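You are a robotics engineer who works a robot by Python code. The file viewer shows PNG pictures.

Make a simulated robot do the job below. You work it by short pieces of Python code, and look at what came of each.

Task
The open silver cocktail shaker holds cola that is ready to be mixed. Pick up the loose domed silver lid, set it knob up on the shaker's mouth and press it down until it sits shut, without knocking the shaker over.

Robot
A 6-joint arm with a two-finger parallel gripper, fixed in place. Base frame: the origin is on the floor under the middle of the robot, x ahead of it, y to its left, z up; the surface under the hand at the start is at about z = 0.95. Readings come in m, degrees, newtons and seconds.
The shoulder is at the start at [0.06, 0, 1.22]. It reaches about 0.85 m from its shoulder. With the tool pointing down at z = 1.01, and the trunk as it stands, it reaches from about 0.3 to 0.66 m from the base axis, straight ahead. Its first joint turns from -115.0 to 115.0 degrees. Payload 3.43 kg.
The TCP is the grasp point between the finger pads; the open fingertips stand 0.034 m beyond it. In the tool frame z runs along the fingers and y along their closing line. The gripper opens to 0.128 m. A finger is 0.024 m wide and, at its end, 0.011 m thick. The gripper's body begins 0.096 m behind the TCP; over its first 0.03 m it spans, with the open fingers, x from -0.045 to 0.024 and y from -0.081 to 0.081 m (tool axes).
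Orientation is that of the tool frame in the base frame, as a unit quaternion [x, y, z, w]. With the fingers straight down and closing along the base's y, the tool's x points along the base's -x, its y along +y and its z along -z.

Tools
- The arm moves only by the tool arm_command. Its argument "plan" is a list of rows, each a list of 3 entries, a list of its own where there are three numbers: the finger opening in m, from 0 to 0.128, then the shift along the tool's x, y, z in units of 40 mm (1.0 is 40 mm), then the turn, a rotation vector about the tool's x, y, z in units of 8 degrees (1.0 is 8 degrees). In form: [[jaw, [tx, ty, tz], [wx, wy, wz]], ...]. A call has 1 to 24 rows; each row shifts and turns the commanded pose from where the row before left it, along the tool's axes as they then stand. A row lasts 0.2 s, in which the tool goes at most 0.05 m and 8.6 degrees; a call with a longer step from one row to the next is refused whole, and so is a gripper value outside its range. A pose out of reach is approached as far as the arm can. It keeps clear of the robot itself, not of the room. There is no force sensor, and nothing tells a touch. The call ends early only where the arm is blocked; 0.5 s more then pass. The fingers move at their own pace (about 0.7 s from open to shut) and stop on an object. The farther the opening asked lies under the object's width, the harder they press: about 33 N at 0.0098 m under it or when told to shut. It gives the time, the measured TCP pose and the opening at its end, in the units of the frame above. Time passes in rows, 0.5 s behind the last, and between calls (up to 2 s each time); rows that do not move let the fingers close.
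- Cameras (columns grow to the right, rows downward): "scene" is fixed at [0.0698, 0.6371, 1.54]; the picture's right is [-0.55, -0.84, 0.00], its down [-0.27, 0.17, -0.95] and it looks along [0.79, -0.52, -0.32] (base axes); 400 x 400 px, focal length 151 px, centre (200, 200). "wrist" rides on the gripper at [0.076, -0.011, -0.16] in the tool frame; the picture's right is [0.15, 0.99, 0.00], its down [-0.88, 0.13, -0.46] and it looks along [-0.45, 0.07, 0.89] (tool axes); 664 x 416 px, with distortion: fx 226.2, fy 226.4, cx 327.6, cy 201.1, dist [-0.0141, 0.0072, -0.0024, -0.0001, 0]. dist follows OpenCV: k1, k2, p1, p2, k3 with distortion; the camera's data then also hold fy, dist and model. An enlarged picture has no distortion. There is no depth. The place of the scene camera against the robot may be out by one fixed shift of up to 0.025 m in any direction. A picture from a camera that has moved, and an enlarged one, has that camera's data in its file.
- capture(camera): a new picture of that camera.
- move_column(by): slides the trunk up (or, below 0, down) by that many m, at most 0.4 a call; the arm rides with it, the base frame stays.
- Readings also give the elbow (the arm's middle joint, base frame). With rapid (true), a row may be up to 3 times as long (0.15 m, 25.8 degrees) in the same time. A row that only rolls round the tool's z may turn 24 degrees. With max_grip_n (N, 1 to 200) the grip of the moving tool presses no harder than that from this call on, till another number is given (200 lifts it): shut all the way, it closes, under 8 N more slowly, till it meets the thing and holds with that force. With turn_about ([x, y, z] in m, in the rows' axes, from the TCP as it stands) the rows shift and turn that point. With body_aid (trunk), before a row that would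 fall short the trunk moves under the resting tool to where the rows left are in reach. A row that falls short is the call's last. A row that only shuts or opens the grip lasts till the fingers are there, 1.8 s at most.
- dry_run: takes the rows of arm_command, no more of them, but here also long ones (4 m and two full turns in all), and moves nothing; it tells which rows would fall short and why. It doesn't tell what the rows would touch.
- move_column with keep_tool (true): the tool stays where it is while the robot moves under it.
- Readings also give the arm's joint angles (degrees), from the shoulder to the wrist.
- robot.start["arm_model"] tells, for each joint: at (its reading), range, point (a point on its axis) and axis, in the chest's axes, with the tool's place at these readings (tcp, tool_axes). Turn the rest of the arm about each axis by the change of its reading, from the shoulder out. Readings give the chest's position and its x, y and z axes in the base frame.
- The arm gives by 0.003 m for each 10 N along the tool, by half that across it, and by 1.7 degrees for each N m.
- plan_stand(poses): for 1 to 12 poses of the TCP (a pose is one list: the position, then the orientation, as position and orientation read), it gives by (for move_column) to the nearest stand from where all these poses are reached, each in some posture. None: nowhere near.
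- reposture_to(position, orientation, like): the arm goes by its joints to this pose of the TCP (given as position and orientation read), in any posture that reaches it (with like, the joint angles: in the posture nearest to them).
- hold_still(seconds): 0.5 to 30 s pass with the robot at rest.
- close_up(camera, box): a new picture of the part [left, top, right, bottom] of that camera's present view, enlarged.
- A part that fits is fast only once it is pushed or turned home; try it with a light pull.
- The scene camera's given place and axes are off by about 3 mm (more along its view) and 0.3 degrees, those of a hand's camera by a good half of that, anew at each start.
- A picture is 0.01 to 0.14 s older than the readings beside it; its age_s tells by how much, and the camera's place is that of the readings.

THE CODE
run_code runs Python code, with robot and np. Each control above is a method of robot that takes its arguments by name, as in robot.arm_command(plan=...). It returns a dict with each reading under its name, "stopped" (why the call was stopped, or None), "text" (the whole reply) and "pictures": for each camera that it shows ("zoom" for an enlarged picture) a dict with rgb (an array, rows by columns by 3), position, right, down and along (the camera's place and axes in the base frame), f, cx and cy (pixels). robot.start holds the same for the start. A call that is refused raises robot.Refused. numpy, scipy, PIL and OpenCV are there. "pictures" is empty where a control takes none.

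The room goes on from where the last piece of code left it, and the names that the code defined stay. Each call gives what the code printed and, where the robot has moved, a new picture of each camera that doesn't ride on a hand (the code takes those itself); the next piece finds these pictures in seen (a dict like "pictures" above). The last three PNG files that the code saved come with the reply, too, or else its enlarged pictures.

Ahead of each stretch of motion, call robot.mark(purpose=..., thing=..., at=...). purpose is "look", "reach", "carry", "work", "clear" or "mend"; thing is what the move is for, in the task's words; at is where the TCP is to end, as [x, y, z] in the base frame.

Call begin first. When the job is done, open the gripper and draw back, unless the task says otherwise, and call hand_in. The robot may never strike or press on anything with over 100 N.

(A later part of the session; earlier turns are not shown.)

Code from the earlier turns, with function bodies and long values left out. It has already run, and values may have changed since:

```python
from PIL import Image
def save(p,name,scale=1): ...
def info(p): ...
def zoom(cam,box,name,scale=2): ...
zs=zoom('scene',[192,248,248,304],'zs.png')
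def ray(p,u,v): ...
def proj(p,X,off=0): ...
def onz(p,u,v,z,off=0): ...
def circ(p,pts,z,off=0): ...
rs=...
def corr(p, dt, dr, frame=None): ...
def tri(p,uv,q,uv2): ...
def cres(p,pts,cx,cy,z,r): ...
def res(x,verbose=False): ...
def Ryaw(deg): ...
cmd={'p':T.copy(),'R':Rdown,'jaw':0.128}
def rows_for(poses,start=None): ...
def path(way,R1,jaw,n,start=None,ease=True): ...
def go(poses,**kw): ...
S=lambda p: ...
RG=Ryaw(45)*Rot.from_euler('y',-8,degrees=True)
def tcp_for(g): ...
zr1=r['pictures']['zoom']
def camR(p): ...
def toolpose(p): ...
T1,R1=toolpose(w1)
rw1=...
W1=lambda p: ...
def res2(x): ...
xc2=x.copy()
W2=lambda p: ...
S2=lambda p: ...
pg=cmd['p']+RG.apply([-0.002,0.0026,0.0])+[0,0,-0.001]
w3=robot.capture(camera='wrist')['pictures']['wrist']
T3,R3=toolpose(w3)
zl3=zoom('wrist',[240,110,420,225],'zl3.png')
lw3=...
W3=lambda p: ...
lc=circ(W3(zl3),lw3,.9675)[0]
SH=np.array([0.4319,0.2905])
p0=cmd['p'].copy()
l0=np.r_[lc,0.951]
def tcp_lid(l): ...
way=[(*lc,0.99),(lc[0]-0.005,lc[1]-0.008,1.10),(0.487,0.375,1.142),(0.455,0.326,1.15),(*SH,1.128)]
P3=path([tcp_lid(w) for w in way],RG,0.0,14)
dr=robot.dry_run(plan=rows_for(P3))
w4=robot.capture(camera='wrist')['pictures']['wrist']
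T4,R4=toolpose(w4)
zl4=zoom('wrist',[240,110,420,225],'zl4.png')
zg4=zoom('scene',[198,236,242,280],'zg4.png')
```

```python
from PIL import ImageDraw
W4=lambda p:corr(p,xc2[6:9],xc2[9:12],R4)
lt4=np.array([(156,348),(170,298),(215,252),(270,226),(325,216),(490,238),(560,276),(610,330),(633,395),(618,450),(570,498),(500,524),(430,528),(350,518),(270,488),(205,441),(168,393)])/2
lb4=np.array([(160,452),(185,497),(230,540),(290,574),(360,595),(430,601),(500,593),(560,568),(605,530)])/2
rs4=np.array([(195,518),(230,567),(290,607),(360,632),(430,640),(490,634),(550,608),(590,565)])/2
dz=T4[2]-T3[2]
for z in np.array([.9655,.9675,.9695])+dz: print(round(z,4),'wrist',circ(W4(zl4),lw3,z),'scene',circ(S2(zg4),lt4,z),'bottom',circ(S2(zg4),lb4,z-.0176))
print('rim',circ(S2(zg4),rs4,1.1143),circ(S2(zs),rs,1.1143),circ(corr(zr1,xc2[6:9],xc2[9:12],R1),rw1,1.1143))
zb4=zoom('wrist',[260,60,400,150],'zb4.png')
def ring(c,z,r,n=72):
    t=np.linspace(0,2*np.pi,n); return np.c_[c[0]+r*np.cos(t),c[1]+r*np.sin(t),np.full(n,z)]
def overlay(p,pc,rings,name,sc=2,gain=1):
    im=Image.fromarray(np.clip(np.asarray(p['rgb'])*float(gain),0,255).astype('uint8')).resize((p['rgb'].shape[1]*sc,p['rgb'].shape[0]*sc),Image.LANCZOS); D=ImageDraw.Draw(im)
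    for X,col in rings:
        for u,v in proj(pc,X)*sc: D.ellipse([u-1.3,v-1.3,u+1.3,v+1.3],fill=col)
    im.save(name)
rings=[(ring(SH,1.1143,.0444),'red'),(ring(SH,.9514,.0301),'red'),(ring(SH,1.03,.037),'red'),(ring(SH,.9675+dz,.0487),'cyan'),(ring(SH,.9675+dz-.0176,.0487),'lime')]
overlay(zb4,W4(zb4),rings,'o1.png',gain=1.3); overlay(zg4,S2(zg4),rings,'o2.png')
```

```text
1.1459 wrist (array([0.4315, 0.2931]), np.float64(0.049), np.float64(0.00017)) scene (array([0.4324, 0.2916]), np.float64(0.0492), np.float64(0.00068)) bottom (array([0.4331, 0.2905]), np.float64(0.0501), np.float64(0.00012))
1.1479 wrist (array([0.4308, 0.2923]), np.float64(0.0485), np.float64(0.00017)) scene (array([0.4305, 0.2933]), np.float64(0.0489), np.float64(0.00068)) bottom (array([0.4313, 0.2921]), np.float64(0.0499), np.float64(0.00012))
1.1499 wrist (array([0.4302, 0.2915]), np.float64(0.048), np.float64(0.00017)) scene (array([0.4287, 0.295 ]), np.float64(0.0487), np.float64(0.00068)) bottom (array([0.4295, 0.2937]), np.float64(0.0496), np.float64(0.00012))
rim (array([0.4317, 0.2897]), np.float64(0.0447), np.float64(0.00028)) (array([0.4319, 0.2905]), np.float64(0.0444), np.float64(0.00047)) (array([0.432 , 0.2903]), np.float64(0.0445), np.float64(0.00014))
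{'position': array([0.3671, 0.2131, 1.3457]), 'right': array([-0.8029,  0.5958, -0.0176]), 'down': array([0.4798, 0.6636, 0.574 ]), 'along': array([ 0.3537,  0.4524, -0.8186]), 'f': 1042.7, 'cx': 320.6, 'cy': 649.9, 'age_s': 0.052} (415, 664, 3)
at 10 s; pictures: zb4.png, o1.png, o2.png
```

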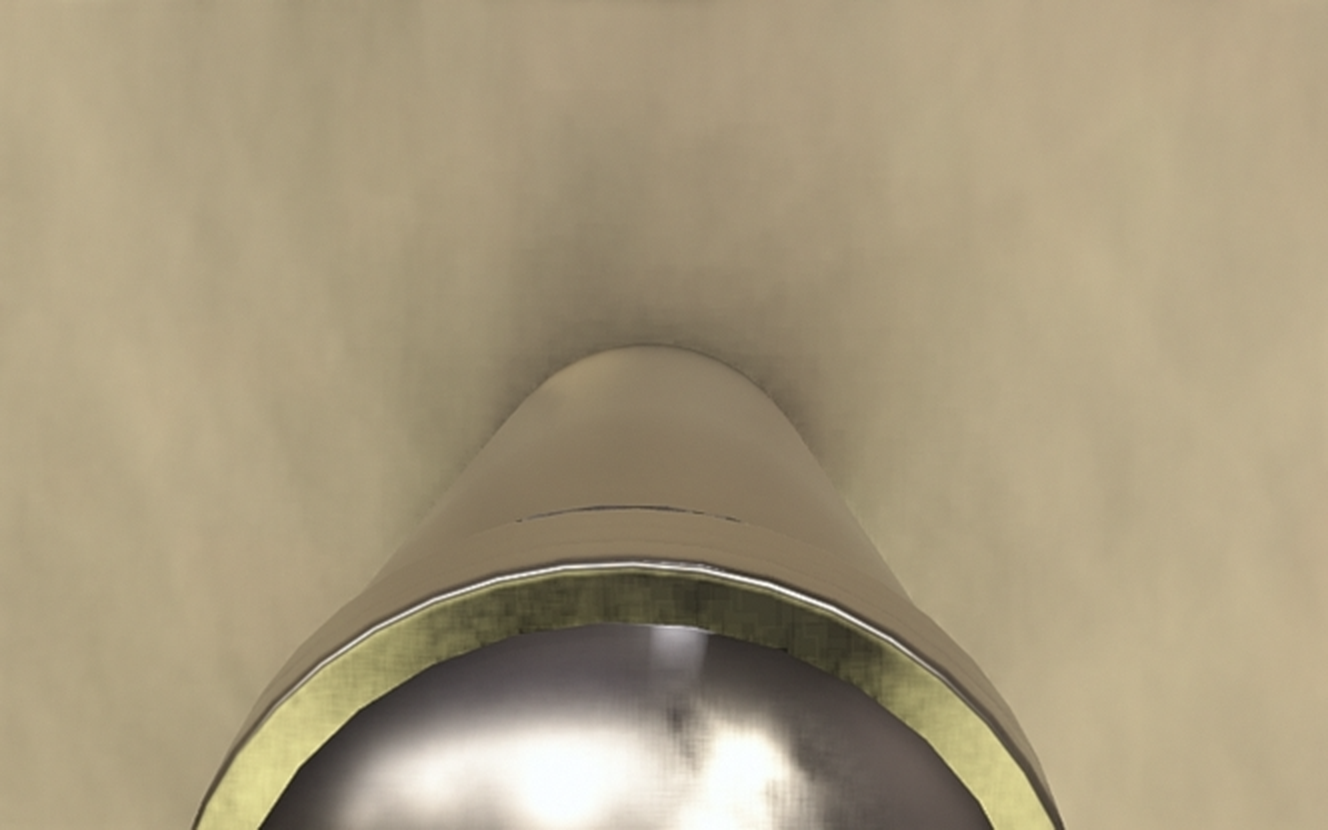

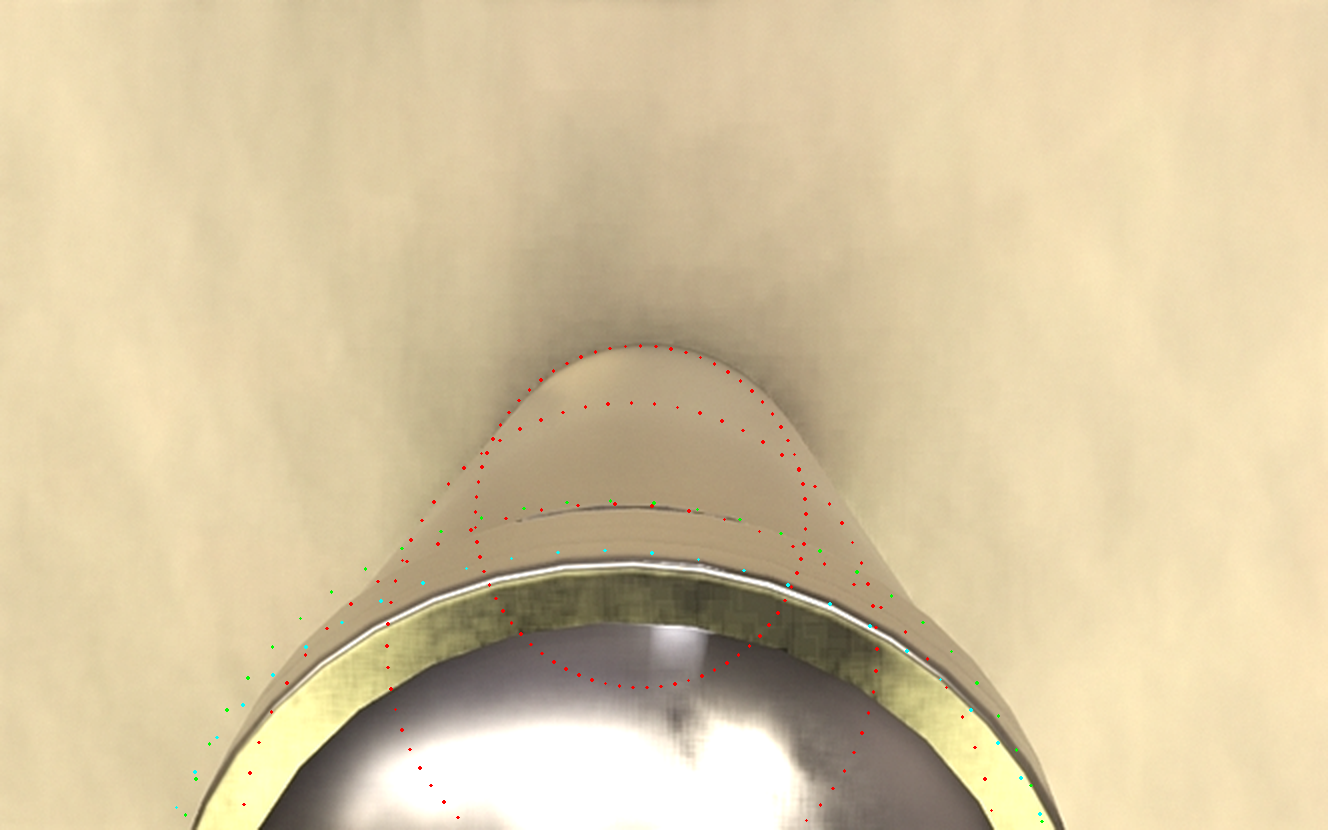

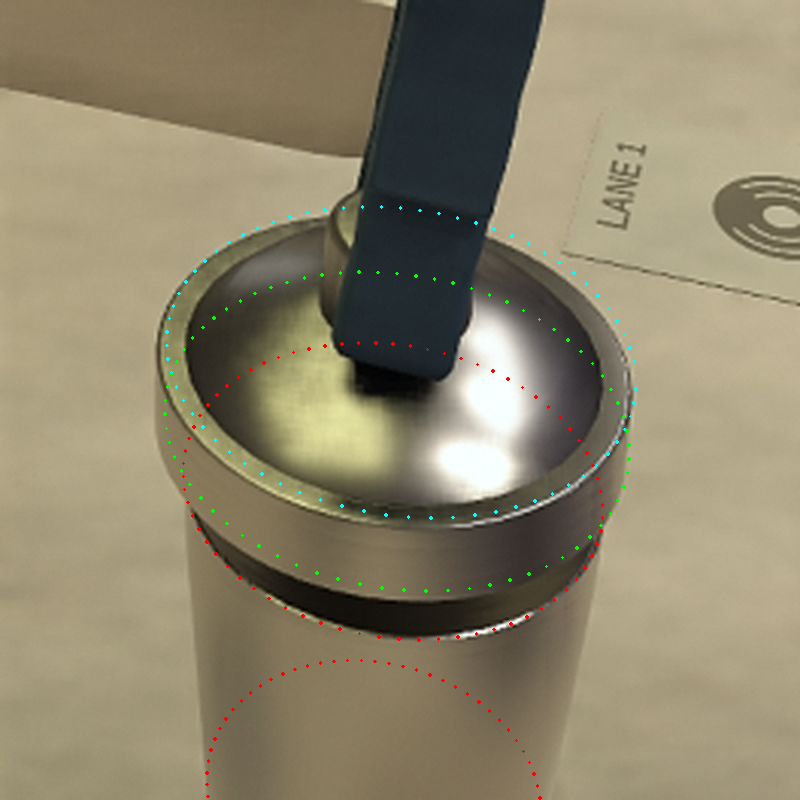

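```python
zz=zoom('wrist',[290,100,372,150],'zz.png')
g=np.asarray(zb4['rgb']).astype(float)
im=np.clip((g-g[150:300,200:460].mean((0,1)))*4+128,0,255).astype('uint8')
Image.fromarray(im).resize((1328,830),Image.LANCZOS).save('enh.png')
pc=W4(zb4); C=pc['position']
lidc=np.array([0.4312,0.2927]); zb=1.1469-0.0176
for dy in (-2.5,-2,-1.5,-1,-.5,0,.5,1):
  for dx in (-1.5,0):
    c=lidc+dy*1e-3*np.array([-.7071,.7071])+dx*1e-3*np.array([.7071,.7071])
    X=ring(c,1.1143,.0445,1441); Y=C+(X-C)*((zb-C[2])/(X[:,2]-C[2]))[:,None]
    dd=np.linalg.norm(Y[:,:2]-lidc,axis=1)-.0488; k=dd.argmax()
    print(dy,dx,'max poke mm',round(dd[k]*1e3,2),(proj(pc,X[k])*2).round(0), (proj(pc,X[dd>dd[k]-0.00045][[0,-1]])*2).round(0).ravel())
```

```text
{'position': array([0.3671, 0.2131, 1.3457]), 'right': array([-0.8029,  0.5958, -0.0176]), 'down': array([0.4798, 0.6636, 0.574 ]), 'along': array([ 0.3537,  0.4524, -0.8186]), 'f': 1830.5, 'cx': 304.4, 'cy': 822.2, 'age_s': 0.052} (415, 664, 3)
-2.5 -1.5 max poke mm 1.45 [[524. 507.]] [672. 503. 392. 563.]
-2.5 0 max poke mm 0.15 [[496. 528.]] [651. 515. 361. 599.]
-2 -1.5 max poke mm 1.3 [[550. 504.]] [698. 508. 413. 553.]
-2 0 max poke mm -0.03 [[524. 523.]] [683. 520. 384. 586.]
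-1.5 -1.5 max poke mm 1.17 [[577. 502.]] [726. 514. 436. 544.]
-1.5 0 max poke mm -0.18 [[555. 519.]] [715. 526. 407. 574.]
-1 -1.5 max poke mm 1.07 [[603. 501.]] [753. 522. 460. 535.]
-1 0 max poke mm -0.3 [[585. 516.]] [747. 535. 433. 562.]
-0.5 -1.5 max poke mm 0.99 [[632. 501.]] [780. 531. 484. 527.]
-0.5 0 max poke mm -0.39 [[619. 515.]] [777. 545. 461. 551.]
0 -1.5 max poke mm 0.94 [[660. 503.]] [806. 541. 511. 520.]
0 0 max poke mm -0.46 [[651. 517.]] [808. 557. 491. 541.]
0.5 -1.5 max poke mm 0.92 [[689. 506.]] [831. 552. 538. 515.]
0.5 0 max poke mm -0.49 [[685. 520.]] [838. 572. 523. 533.]
1 -1.5 max poke mm 0.92 [[719. 510.]] [857. 566. 566. 510.]
1 0 max poke mm -0.48 [[718. 525.]] [866. 588. 555. 526.]
at 10 s; pictures: zz.png, enh.png
```

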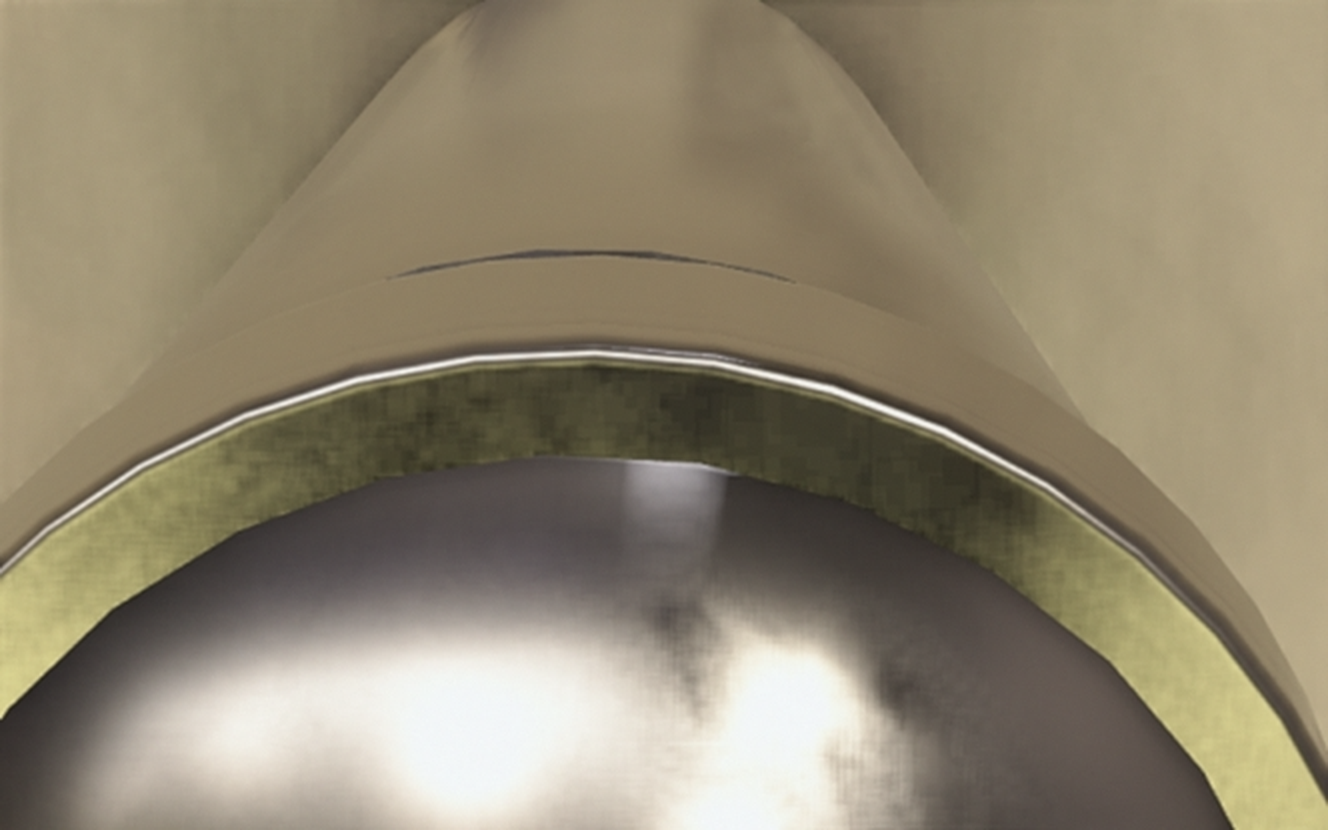

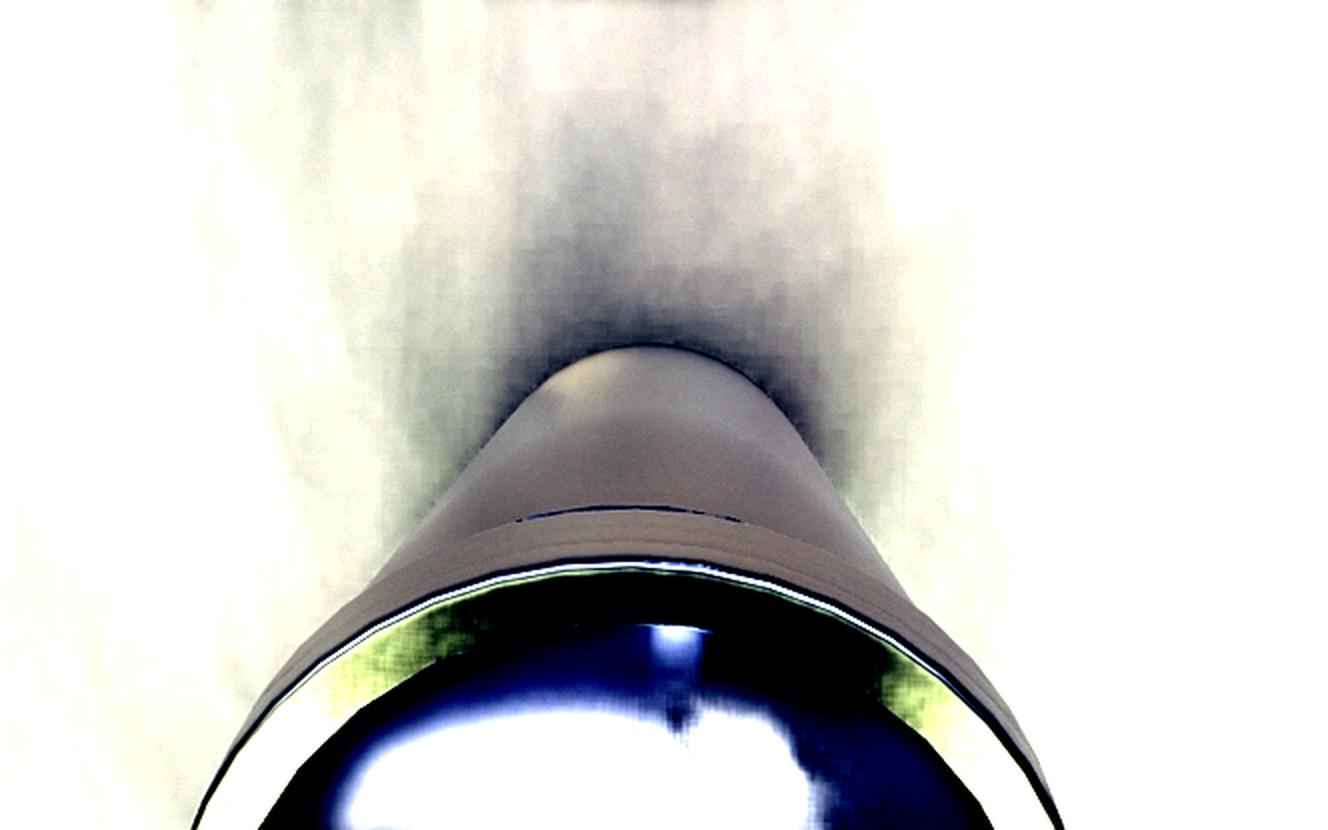

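```python
ph=cmd['p'].copy(); dxy=np.array([-0.0002,-0.0014,0])
robot.mark(purpose='carry',thing='domed silver lid',at=(ph+dxy+[0,0,-0.021]).round(4).tolist())
r5=go([(ph+dxy*k+[0,0,-z],RG,0.0) for k,z in [(.6,.004),(1,.009),(1,.0135),(1,.0175),(1,.021)]])
def look(tag):
    w=robot.capture(camera='wrist')['pictures']['wrist']
    Tt,Rt=toolpose(w); print('cam tcp',Tt,Tt-cmd['p'],np.degrees((Rt*RG.inv()).as_rotvec()))
    a=zoom('wrist',[225,85,435,225],f'zl{tag}.png'); b=zoom('scene',[198,236,242,280],f'zg{tag}.png'); c=zoom('scene',[185,235,255,305],f'zs{tag}.png')
    return Tt,Rt,a,b,c
T5,R5,zl5,zg5,zs5=look(5)
```

```text
t: 11.1
position: [0.4276, 0.2875, 1.1759]
orientation: [-0.382, 0.922, 0.028, 0.064]
grip_width: 0.0295
joint angles: [-37.4, 19.8, 0.0, 88.7, 1.3, 63.6, -8.1]
elbow: [0.1657, 0.083, 1.4873]
joints allow a turn about the tool's z of: [180.0, -160.0]
trunk travel left (down, up): [-0.9, 0.09]
chest position: [0.0008, 0.0007, 1.2201]
chest axes: [[1.0, 0.0, -0.0001], [0.0, 1.0, -0.0001], [0.0001, 0.0001, 1.0]]
stopped None meas-cmd [-0.      0.0008  0.0014] [0.1153 0.1062 0.021 ]
cam tcp [0.4267 0.2871 1.1745] [-0.0009  0.0004  0.    ] [-0.0909  0.0008 -0.0585]
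{'position': array([0.3659, 0.2111, 1.3237]), 'right': array([-0.8018,  0.5973, -0.0184]), 'down': array([0.4806, 0.663 , 0.5739]), 'along': array([ 0.355 ,  0.4513, -0.8187]), 'f': 669.7, 'cx': 324.7, 'cy': 343.6, 'age_s': 0.04} (415, 664, 3)
{'position': array([0.0698, 0.6371, 1.54  ]), 'right': array([-0.5458, -0.8379,  0.    ]), 'down': array([-0.2684,  0.1748, -0.9473]), 'along': array([ 0.7938, -0.517 , -0.3203]), 'f': 1376.6, 'cx': 18.2, 'cy': -327.3, 'age_s': 0.03} (400, 400, 3)
{'position': array([0.0698, 0.6371, 1.54  ]), 'right': array([-0.5458, -0.8379,  0.    ]), 'down': array([-0.2684,  0.1748, -0.9473]), 'along': array([ 0.7938, -0.517 , -0.3203]), 'f': 865.3, 'cx': 85.7, 'cy': -200.0, 'age_s': 0.03} (400, 400, 3)
at 11 s; pictures: scene, zl5.png, zg5.png, zs5.png
```

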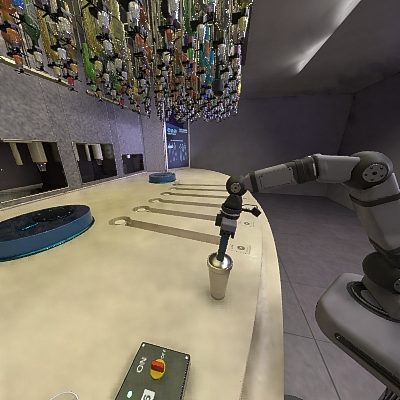

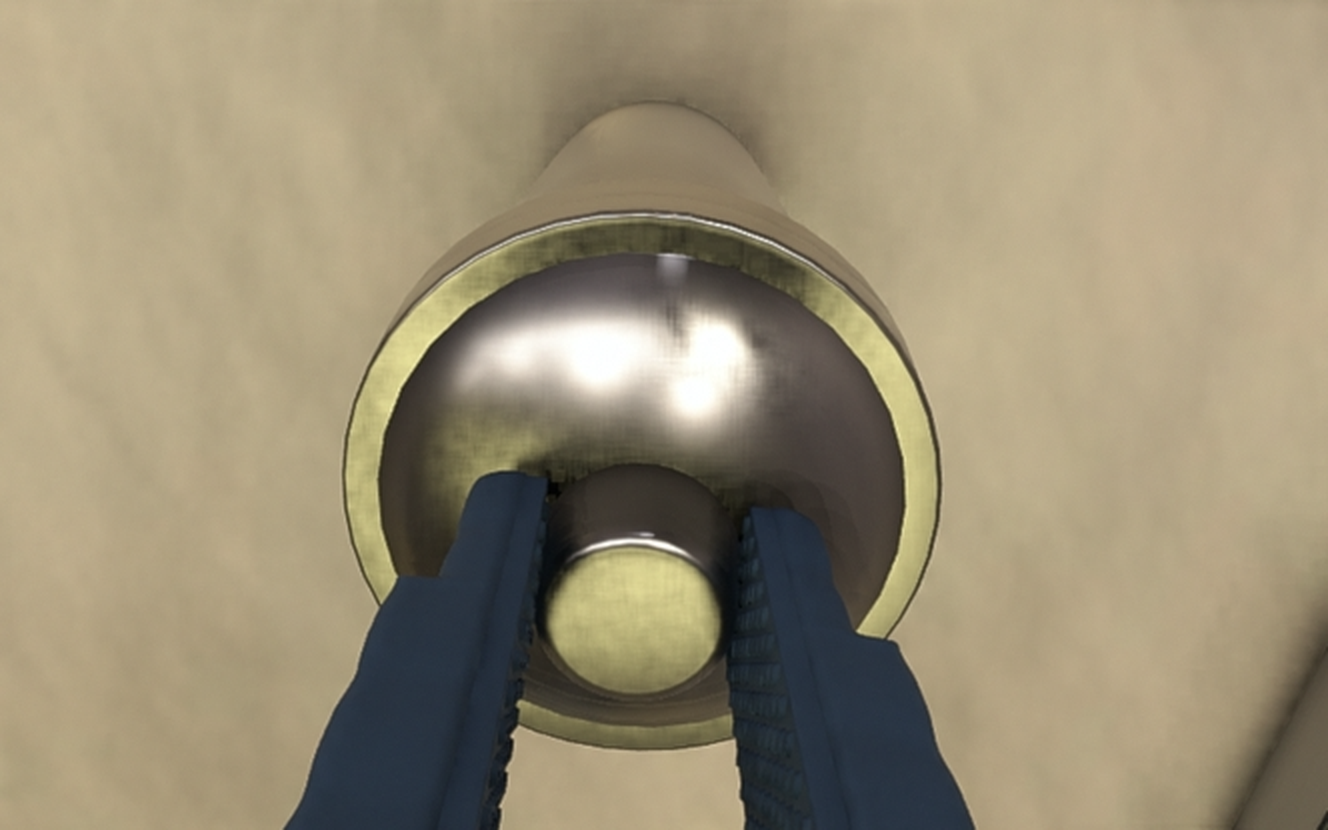

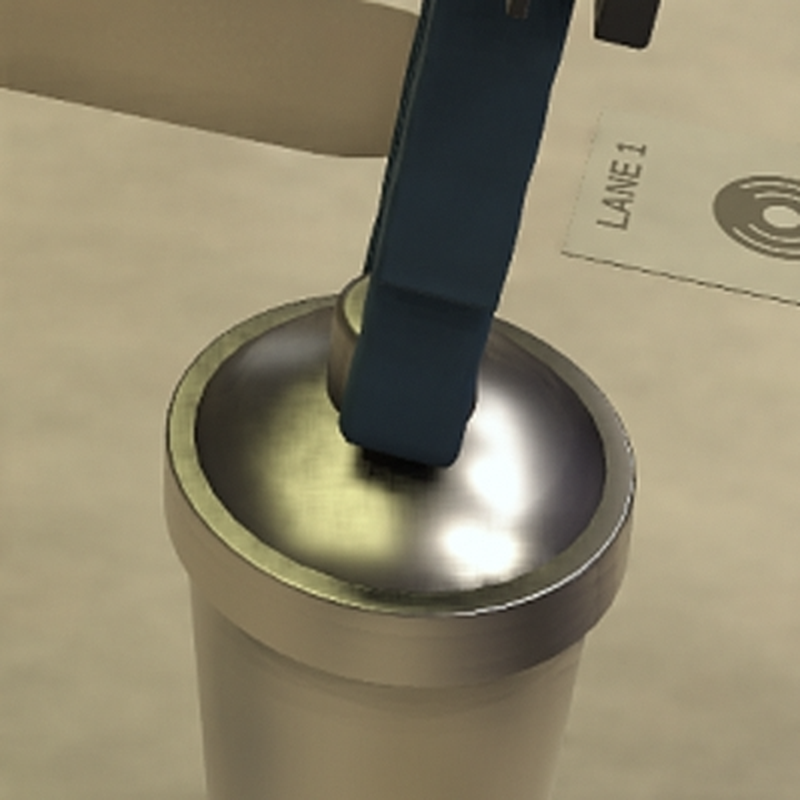

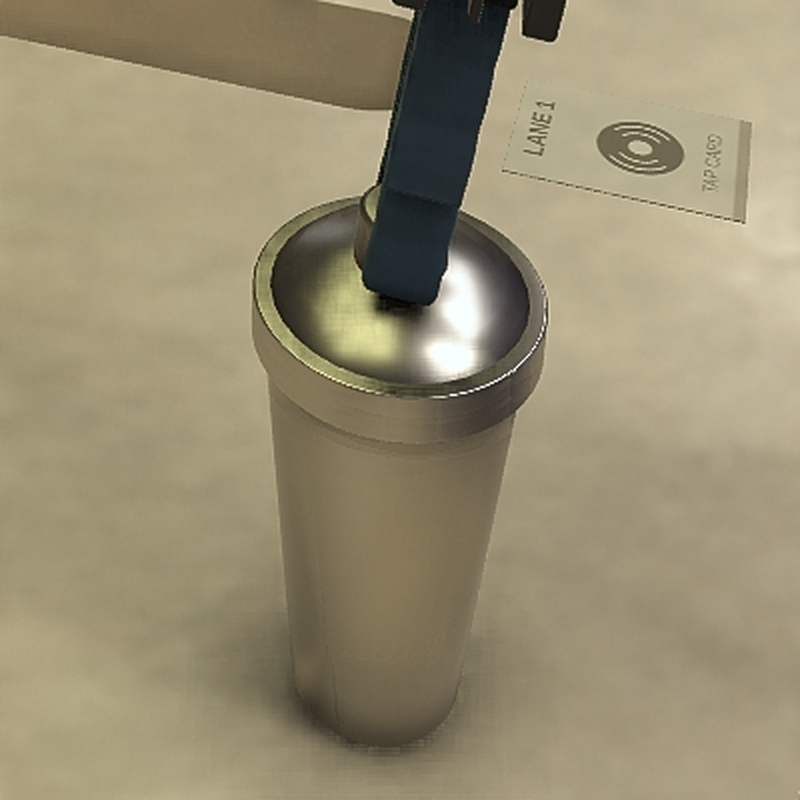

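```python
p5=cmd['p'].copy(); dxy=np.array([0.0005,0.0004,0])
robot.mark(purpose='work',thing='domed silver lid',at=(p5+dxy+[0,0,-0.008]).round(4).tolist())
r6=go([(p5+dxy+[0,0,-z],RG,0.0) for z in (.003,.006,.009,.0115,.014)])
T6,R6,zl6,zg6,zs6=look(6)
print(T6-T5)
```

```text
t: 12.3
position: [0.4287, 0.2868, 1.1694]
orientation: [-0.382, 0.921, 0.029, 0.068]
grip_width: 0.0295
joint angles: [-37.3, 20.2, 0.0, 89.7, 1.3, 61.7, -8.3]
elbow: [0.1675, 0.0794, 1.4897]
joints allow a turn about the tool's z of: [180.0, -160.0]
trunk travel left (down, up): [-0.9, 0.09]
chest position: [-0.0008, -0.0013, 1.2211]
chest axes: [[1.0, 0.0, 0.0012], [0.0, 1.0, 0.0006], [-0.0012, -0.0006, 1.0]]
stopped None meas-cmd [ 0.0006 -0.0003  0.0089] [ 0.3991 -0.2799  0.06  ]
cam tcp [0.4281 0.2855 1.1685] [ 0.     -0.0015  0.008 ] [ 0.0797 -0.5154 -0.0591]
{'position': array([0.366 , 0.2091, 1.3169]), 'right': array([-0.8016,  0.5973, -0.0239]), 'down': array([0.4755, 0.6613, 0.5802]), 'along': array([ 0.3624,  0.4538, -0.8142]), 'f': 669.7, 'cx': 324.7, 'cy': 343.6, 'age_s': 0.044} (415, 664, 3)
{'position': array([0.0698, 0.6371, 1.54  ]), 'right': array([-0.5458, -0.8379,  0.    ]), 'down': array([-0.2684,  0.1748, -0.9473]), 'along': array([ 0.7938, -0.517 , -0.3203]), 'f': 1376.6, 'cx': 18.2, 'cy': -327.3, 'age_s': 0.034} (400, 400, 3)
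{'position': array([0.0698, 0.6371, 1.54  ]), 'right': array([-0.5458, -0.8379,  0.    ]), 'down': array([-0.2684,  0.1748, -0.9473]), 'along': array([ 0.7938, -0.517 , -0.3203]), 'f': 865.3, 'cx': 85.7, 'cy': -200.0, 'age_s': 0.034} (400, 400, 3)
[ 0.0014 -0.0016 -0.006 ]
at 12 s; pictures: scene, zl6.png, zg6.png, zs6.png
```

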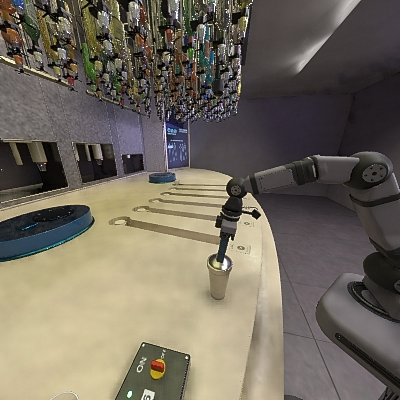

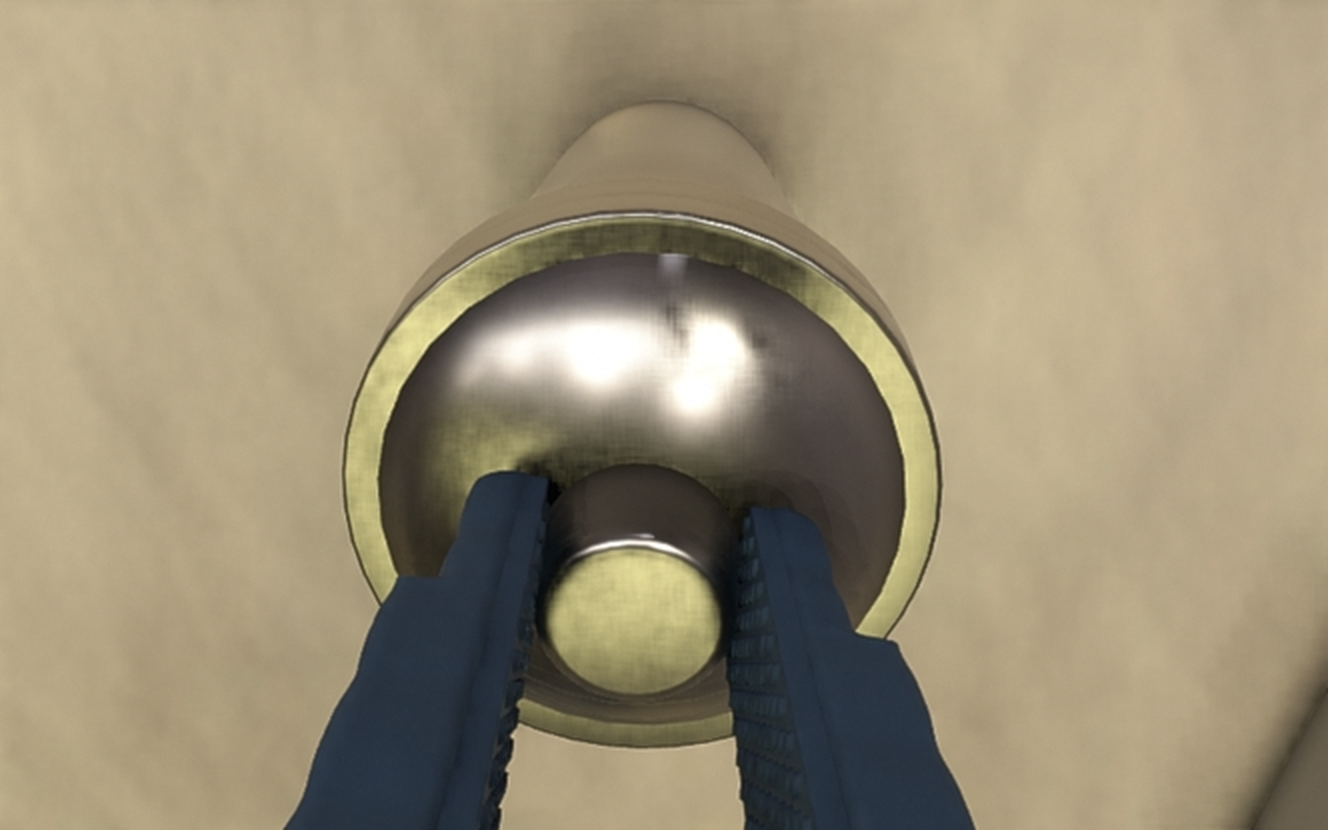

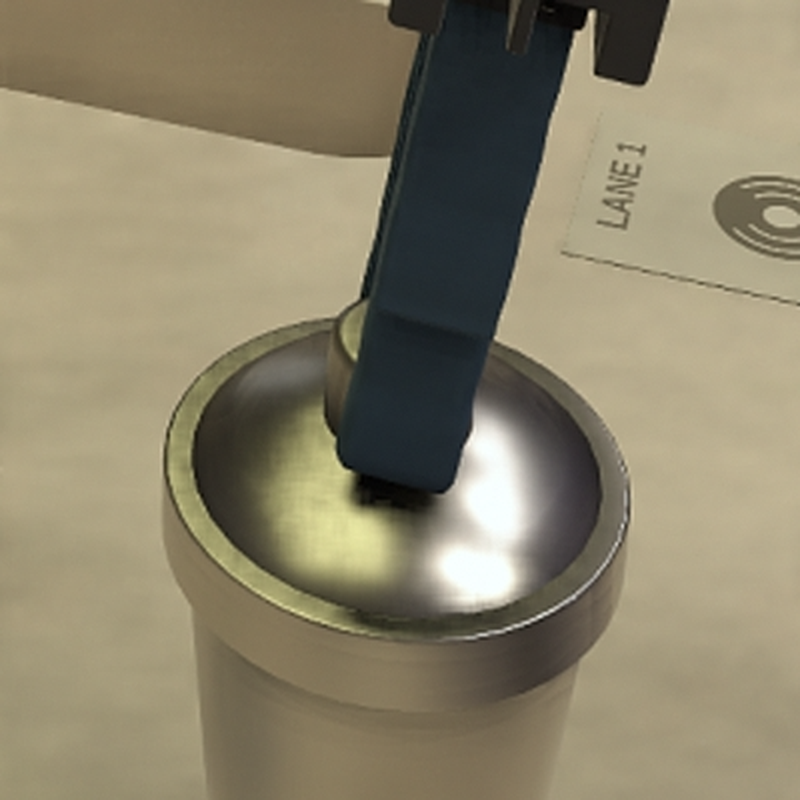

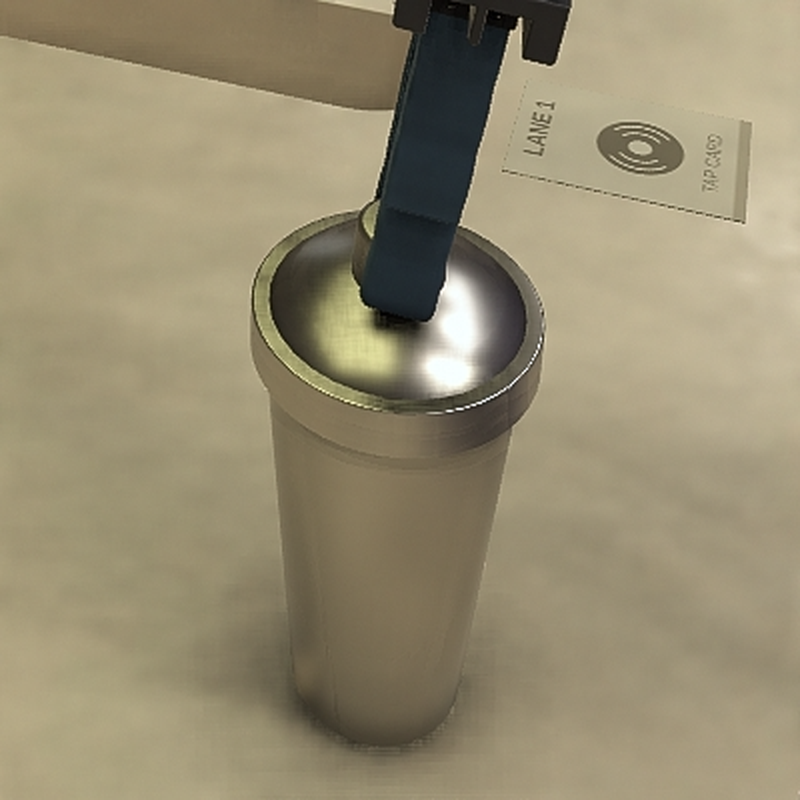

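```python
p6=cmd['p'].copy()
robot.mark(purpose='work',thing='domed silver lid',at=(np.array(r6['position'])+[0,0,-0.002]).round(4).tolist())
r7=go([(p6+[0,0,-z],RG,0.0) for z in (.0025,.005,.007)])
T7,R7,zl7,zg7,zs7=look(7)
print(T7-T6)
```

```text
t: 13.1
position: [0.4283, 0.2869, 1.1693]
orientation: [-0.382, 0.921, 0.03, 0.074]
grip_width: 0.0295
joint angles: [-37.3, 20.0, 0.0, 90.2, 1.3, 60.9, -8.3]
elbow: [0.17, 0.0806, 1.4851]
joints allow a turn about the tool's z of: [180.0, -160.0]
trunk travel left (down, up): [-0.9, 0.09]
chest position: [-0.0031, -0.0022, 1.2206]
chest axes: [[1.0, 0.0, 0.0022], [0.0, 1.0, 0.0015], [-0.0022, -0.0015, 1.0]]
stopped None meas-cmd [ 0.0002 -0.0002  0.0158] [ 0.7669 -0.8695  0.049 ]
cam tcp [0.427  0.287  1.1673] [-0.0011 -0.0001  0.0138] [ 0.5736 -0.9119  0.0334]
{'position': array([0.364 , 0.2092, 1.3146]), 'right': array([-0.8024,  0.5962, -0.0243]), 'down': array([0.4703, 0.657 , 0.5891]), 'along': array([ 0.3672,  0.4613, -0.8076]), 'f': 669.7, 'cx': 324.7, 'cy': 343.6, 'age_s': 0.047} (415, 664, 3)
{'position': array([0.0698, 0.6371, 1.54  ]), 'right': array([-0.5458, -0.8379,  0.    ]), 'down': array([-0.2684,  0.1748, -0.9473]), 'along': array([ 0.7938, -0.517 , -0.3203]), 'f': 1376.6, 'cx': 18.2, 'cy': -327.3, 'age_s': 0.037} (400, 400, 3)
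{'position': array([0.0698, 0.6371, 1.54  ]), 'right': array([-0.5458, -0.8379,  0.    ]), 'down': array([-0.2684,  0.1748, -0.9473]), 'along': array([ 0.7938, -0.517 , -0.3203]), 'f': 865.3, 'cx': 85.7, 'cy': -200.0, 'age_s': 0.037} (400, 400, 3)
[-0.0011  0.0015 -0.0012]
at 13 s; pictures: scene, zl7.png, zg7.png, zs7.png
```

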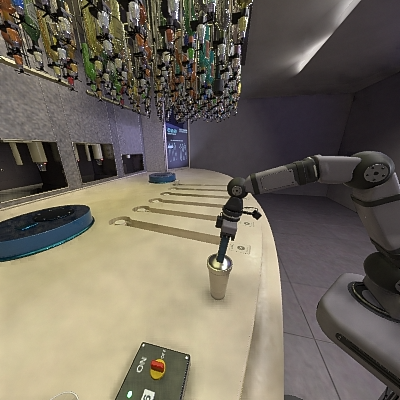

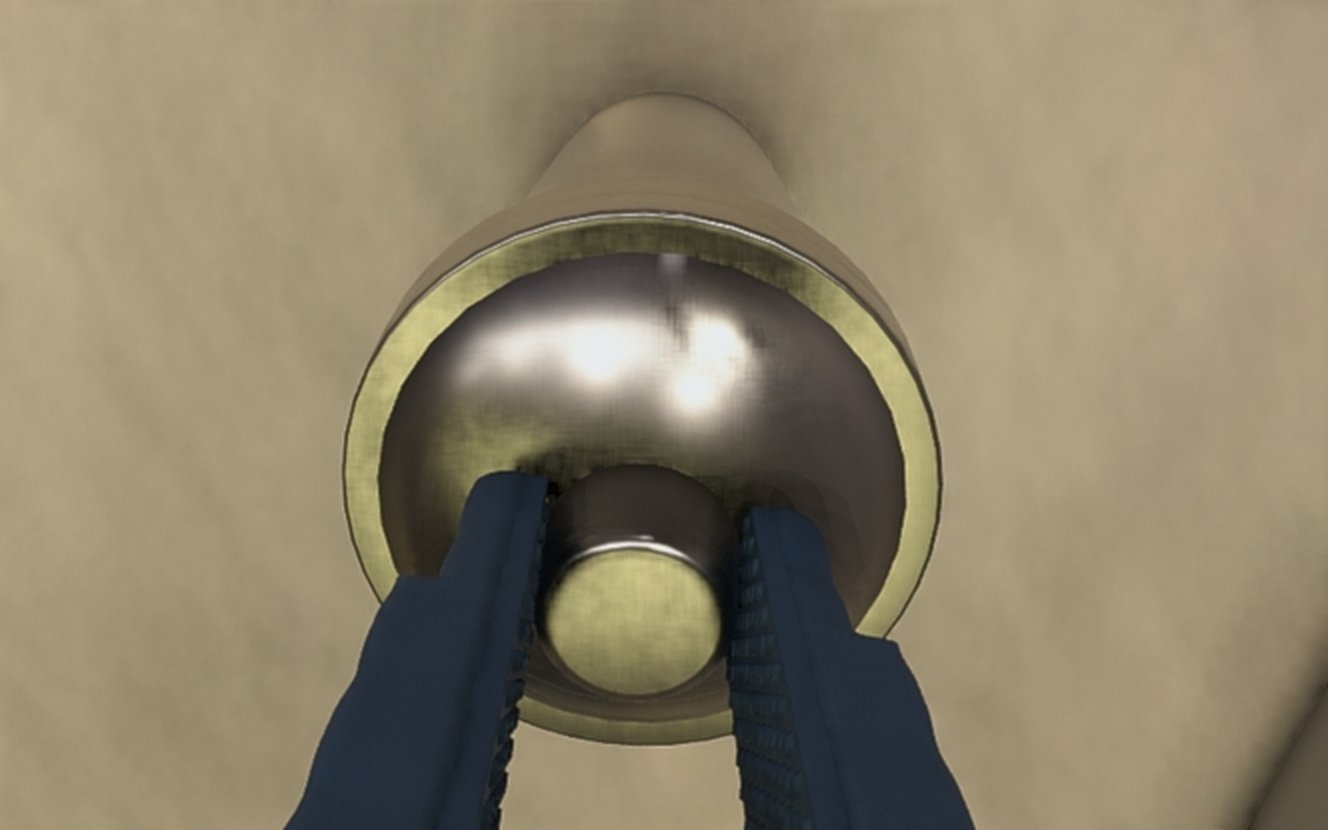

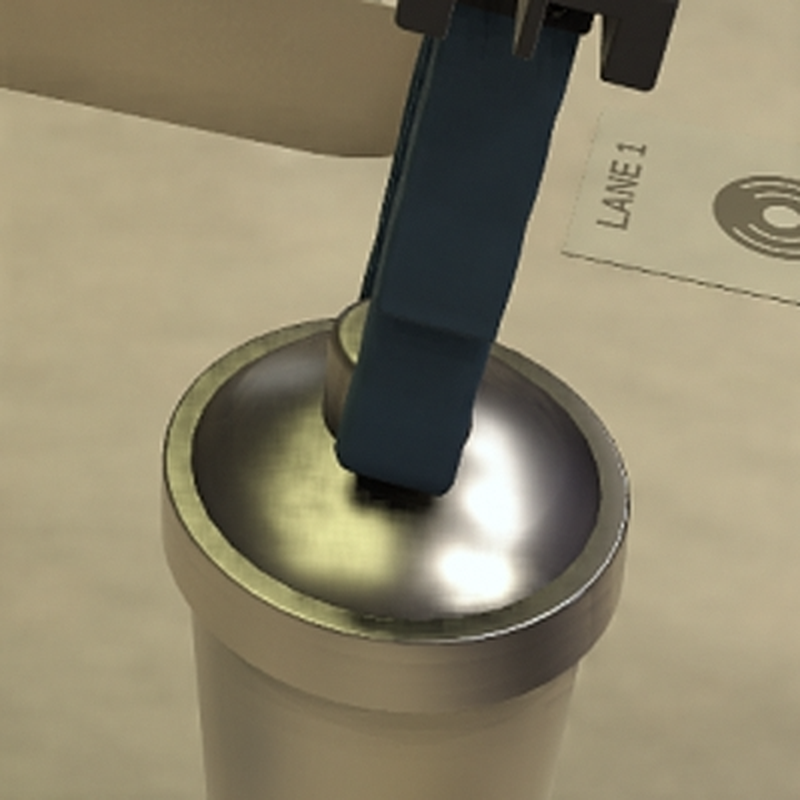

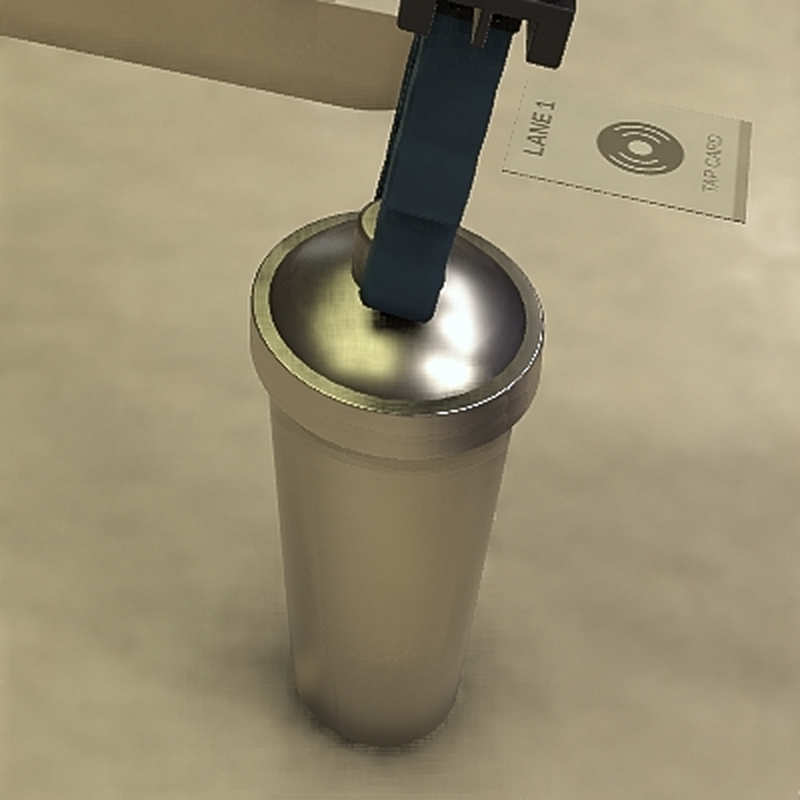

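```python
p7=cmd['p'].copy()
robot.mark(purpose='work',thing='domed silver lid',at=(p7+[0,0,0.0195]).round(4).tolist())
r8=go([(p7+[0,0,z],RG,0.0) for z in (.006,.012,.0165,.0195)])
T8,R8,zl8,zg8,zs8=look(8)
print(T8-T7)
A=np.hstack([zs7['rgb'],zs8['rgb']]); Image.fromarray(np.asarray(A,'uint8')).resize((1600,800),Image.LANCZOS).save('cmp.png')
```

```text
t: 14.3
position: [0.428, 0.2874, 1.1728]
orientation: [-0.382, 0.922, 0.027, 0.064]
grip_width: 0.0295
joint angles: [-37.3, 20.1, 0.0, 88.8, 1.3, 63.2, -8.3]
elbow: [0.17, 0.0806, 1.4851]
joints allow a turn about the tool's z of: [180.0, -160.0]
trunk travel left (down, up): [-0.9, 0.09]
chest position: [0.0005, 0.0012, 1.2214]
chest axes: [[1.0, 0.0, -0.0001], [0.0, 1.0, -0.0001], [0.0001, 0.0001, 1.0]]
stopped None meas-cmd [-0.0001  0.0003 -0.0002] [0.0097 0.0625 0.0137]
cam tcp [0.429 0.286 1.173] [ 0.0009 -0.0011 -0.0001] [-0.064  -0.0011 -0.0225]
{'position': array([0.3683, 0.2099, 1.3221]), 'right': array([-0.8022,  0.5968, -0.0182]), 'down': array([0.4802, 0.663 , 0.5742]), 'along': array([ 0.3547,  0.4519, -0.8184]), 'f': 669.7, 'cx': 324.7, 'cy': 343.6, 'age_s': 0.034} (415, 664, 3)
{'position': array([0.0698, 0.6371, 1.54  ]), 'right': array([-0.5458, -0.8379,  0.    ]), 'down': array([-0.2684,  0.1748, -0.9473]), 'along': array([ 0.7938, -0.517 , -0.3203]), 'f': 1376.6, 'cx': 18.2, 'cy': -327.3, 'age_s': 0.024} (400, 400, 3)
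{'position': array([0.0698, 0.6371, 1.54  ]), 'right': array([-0.5458, -0.8379,  0.    ]), 'down': array([-0.2684,  0.1748, -0.9473]), 'along': array([ 0.7938, -0.517 , -0.3203]), 'f': 865.3, 'cx': 85.7, 'cy': -200.0, 'age_s': 0.024} (400, 400, 3)
[ 0.002  -0.001   0.0057]
at 14 s; pictures: scene, zg8.png, zs8.png, cmp.png
```

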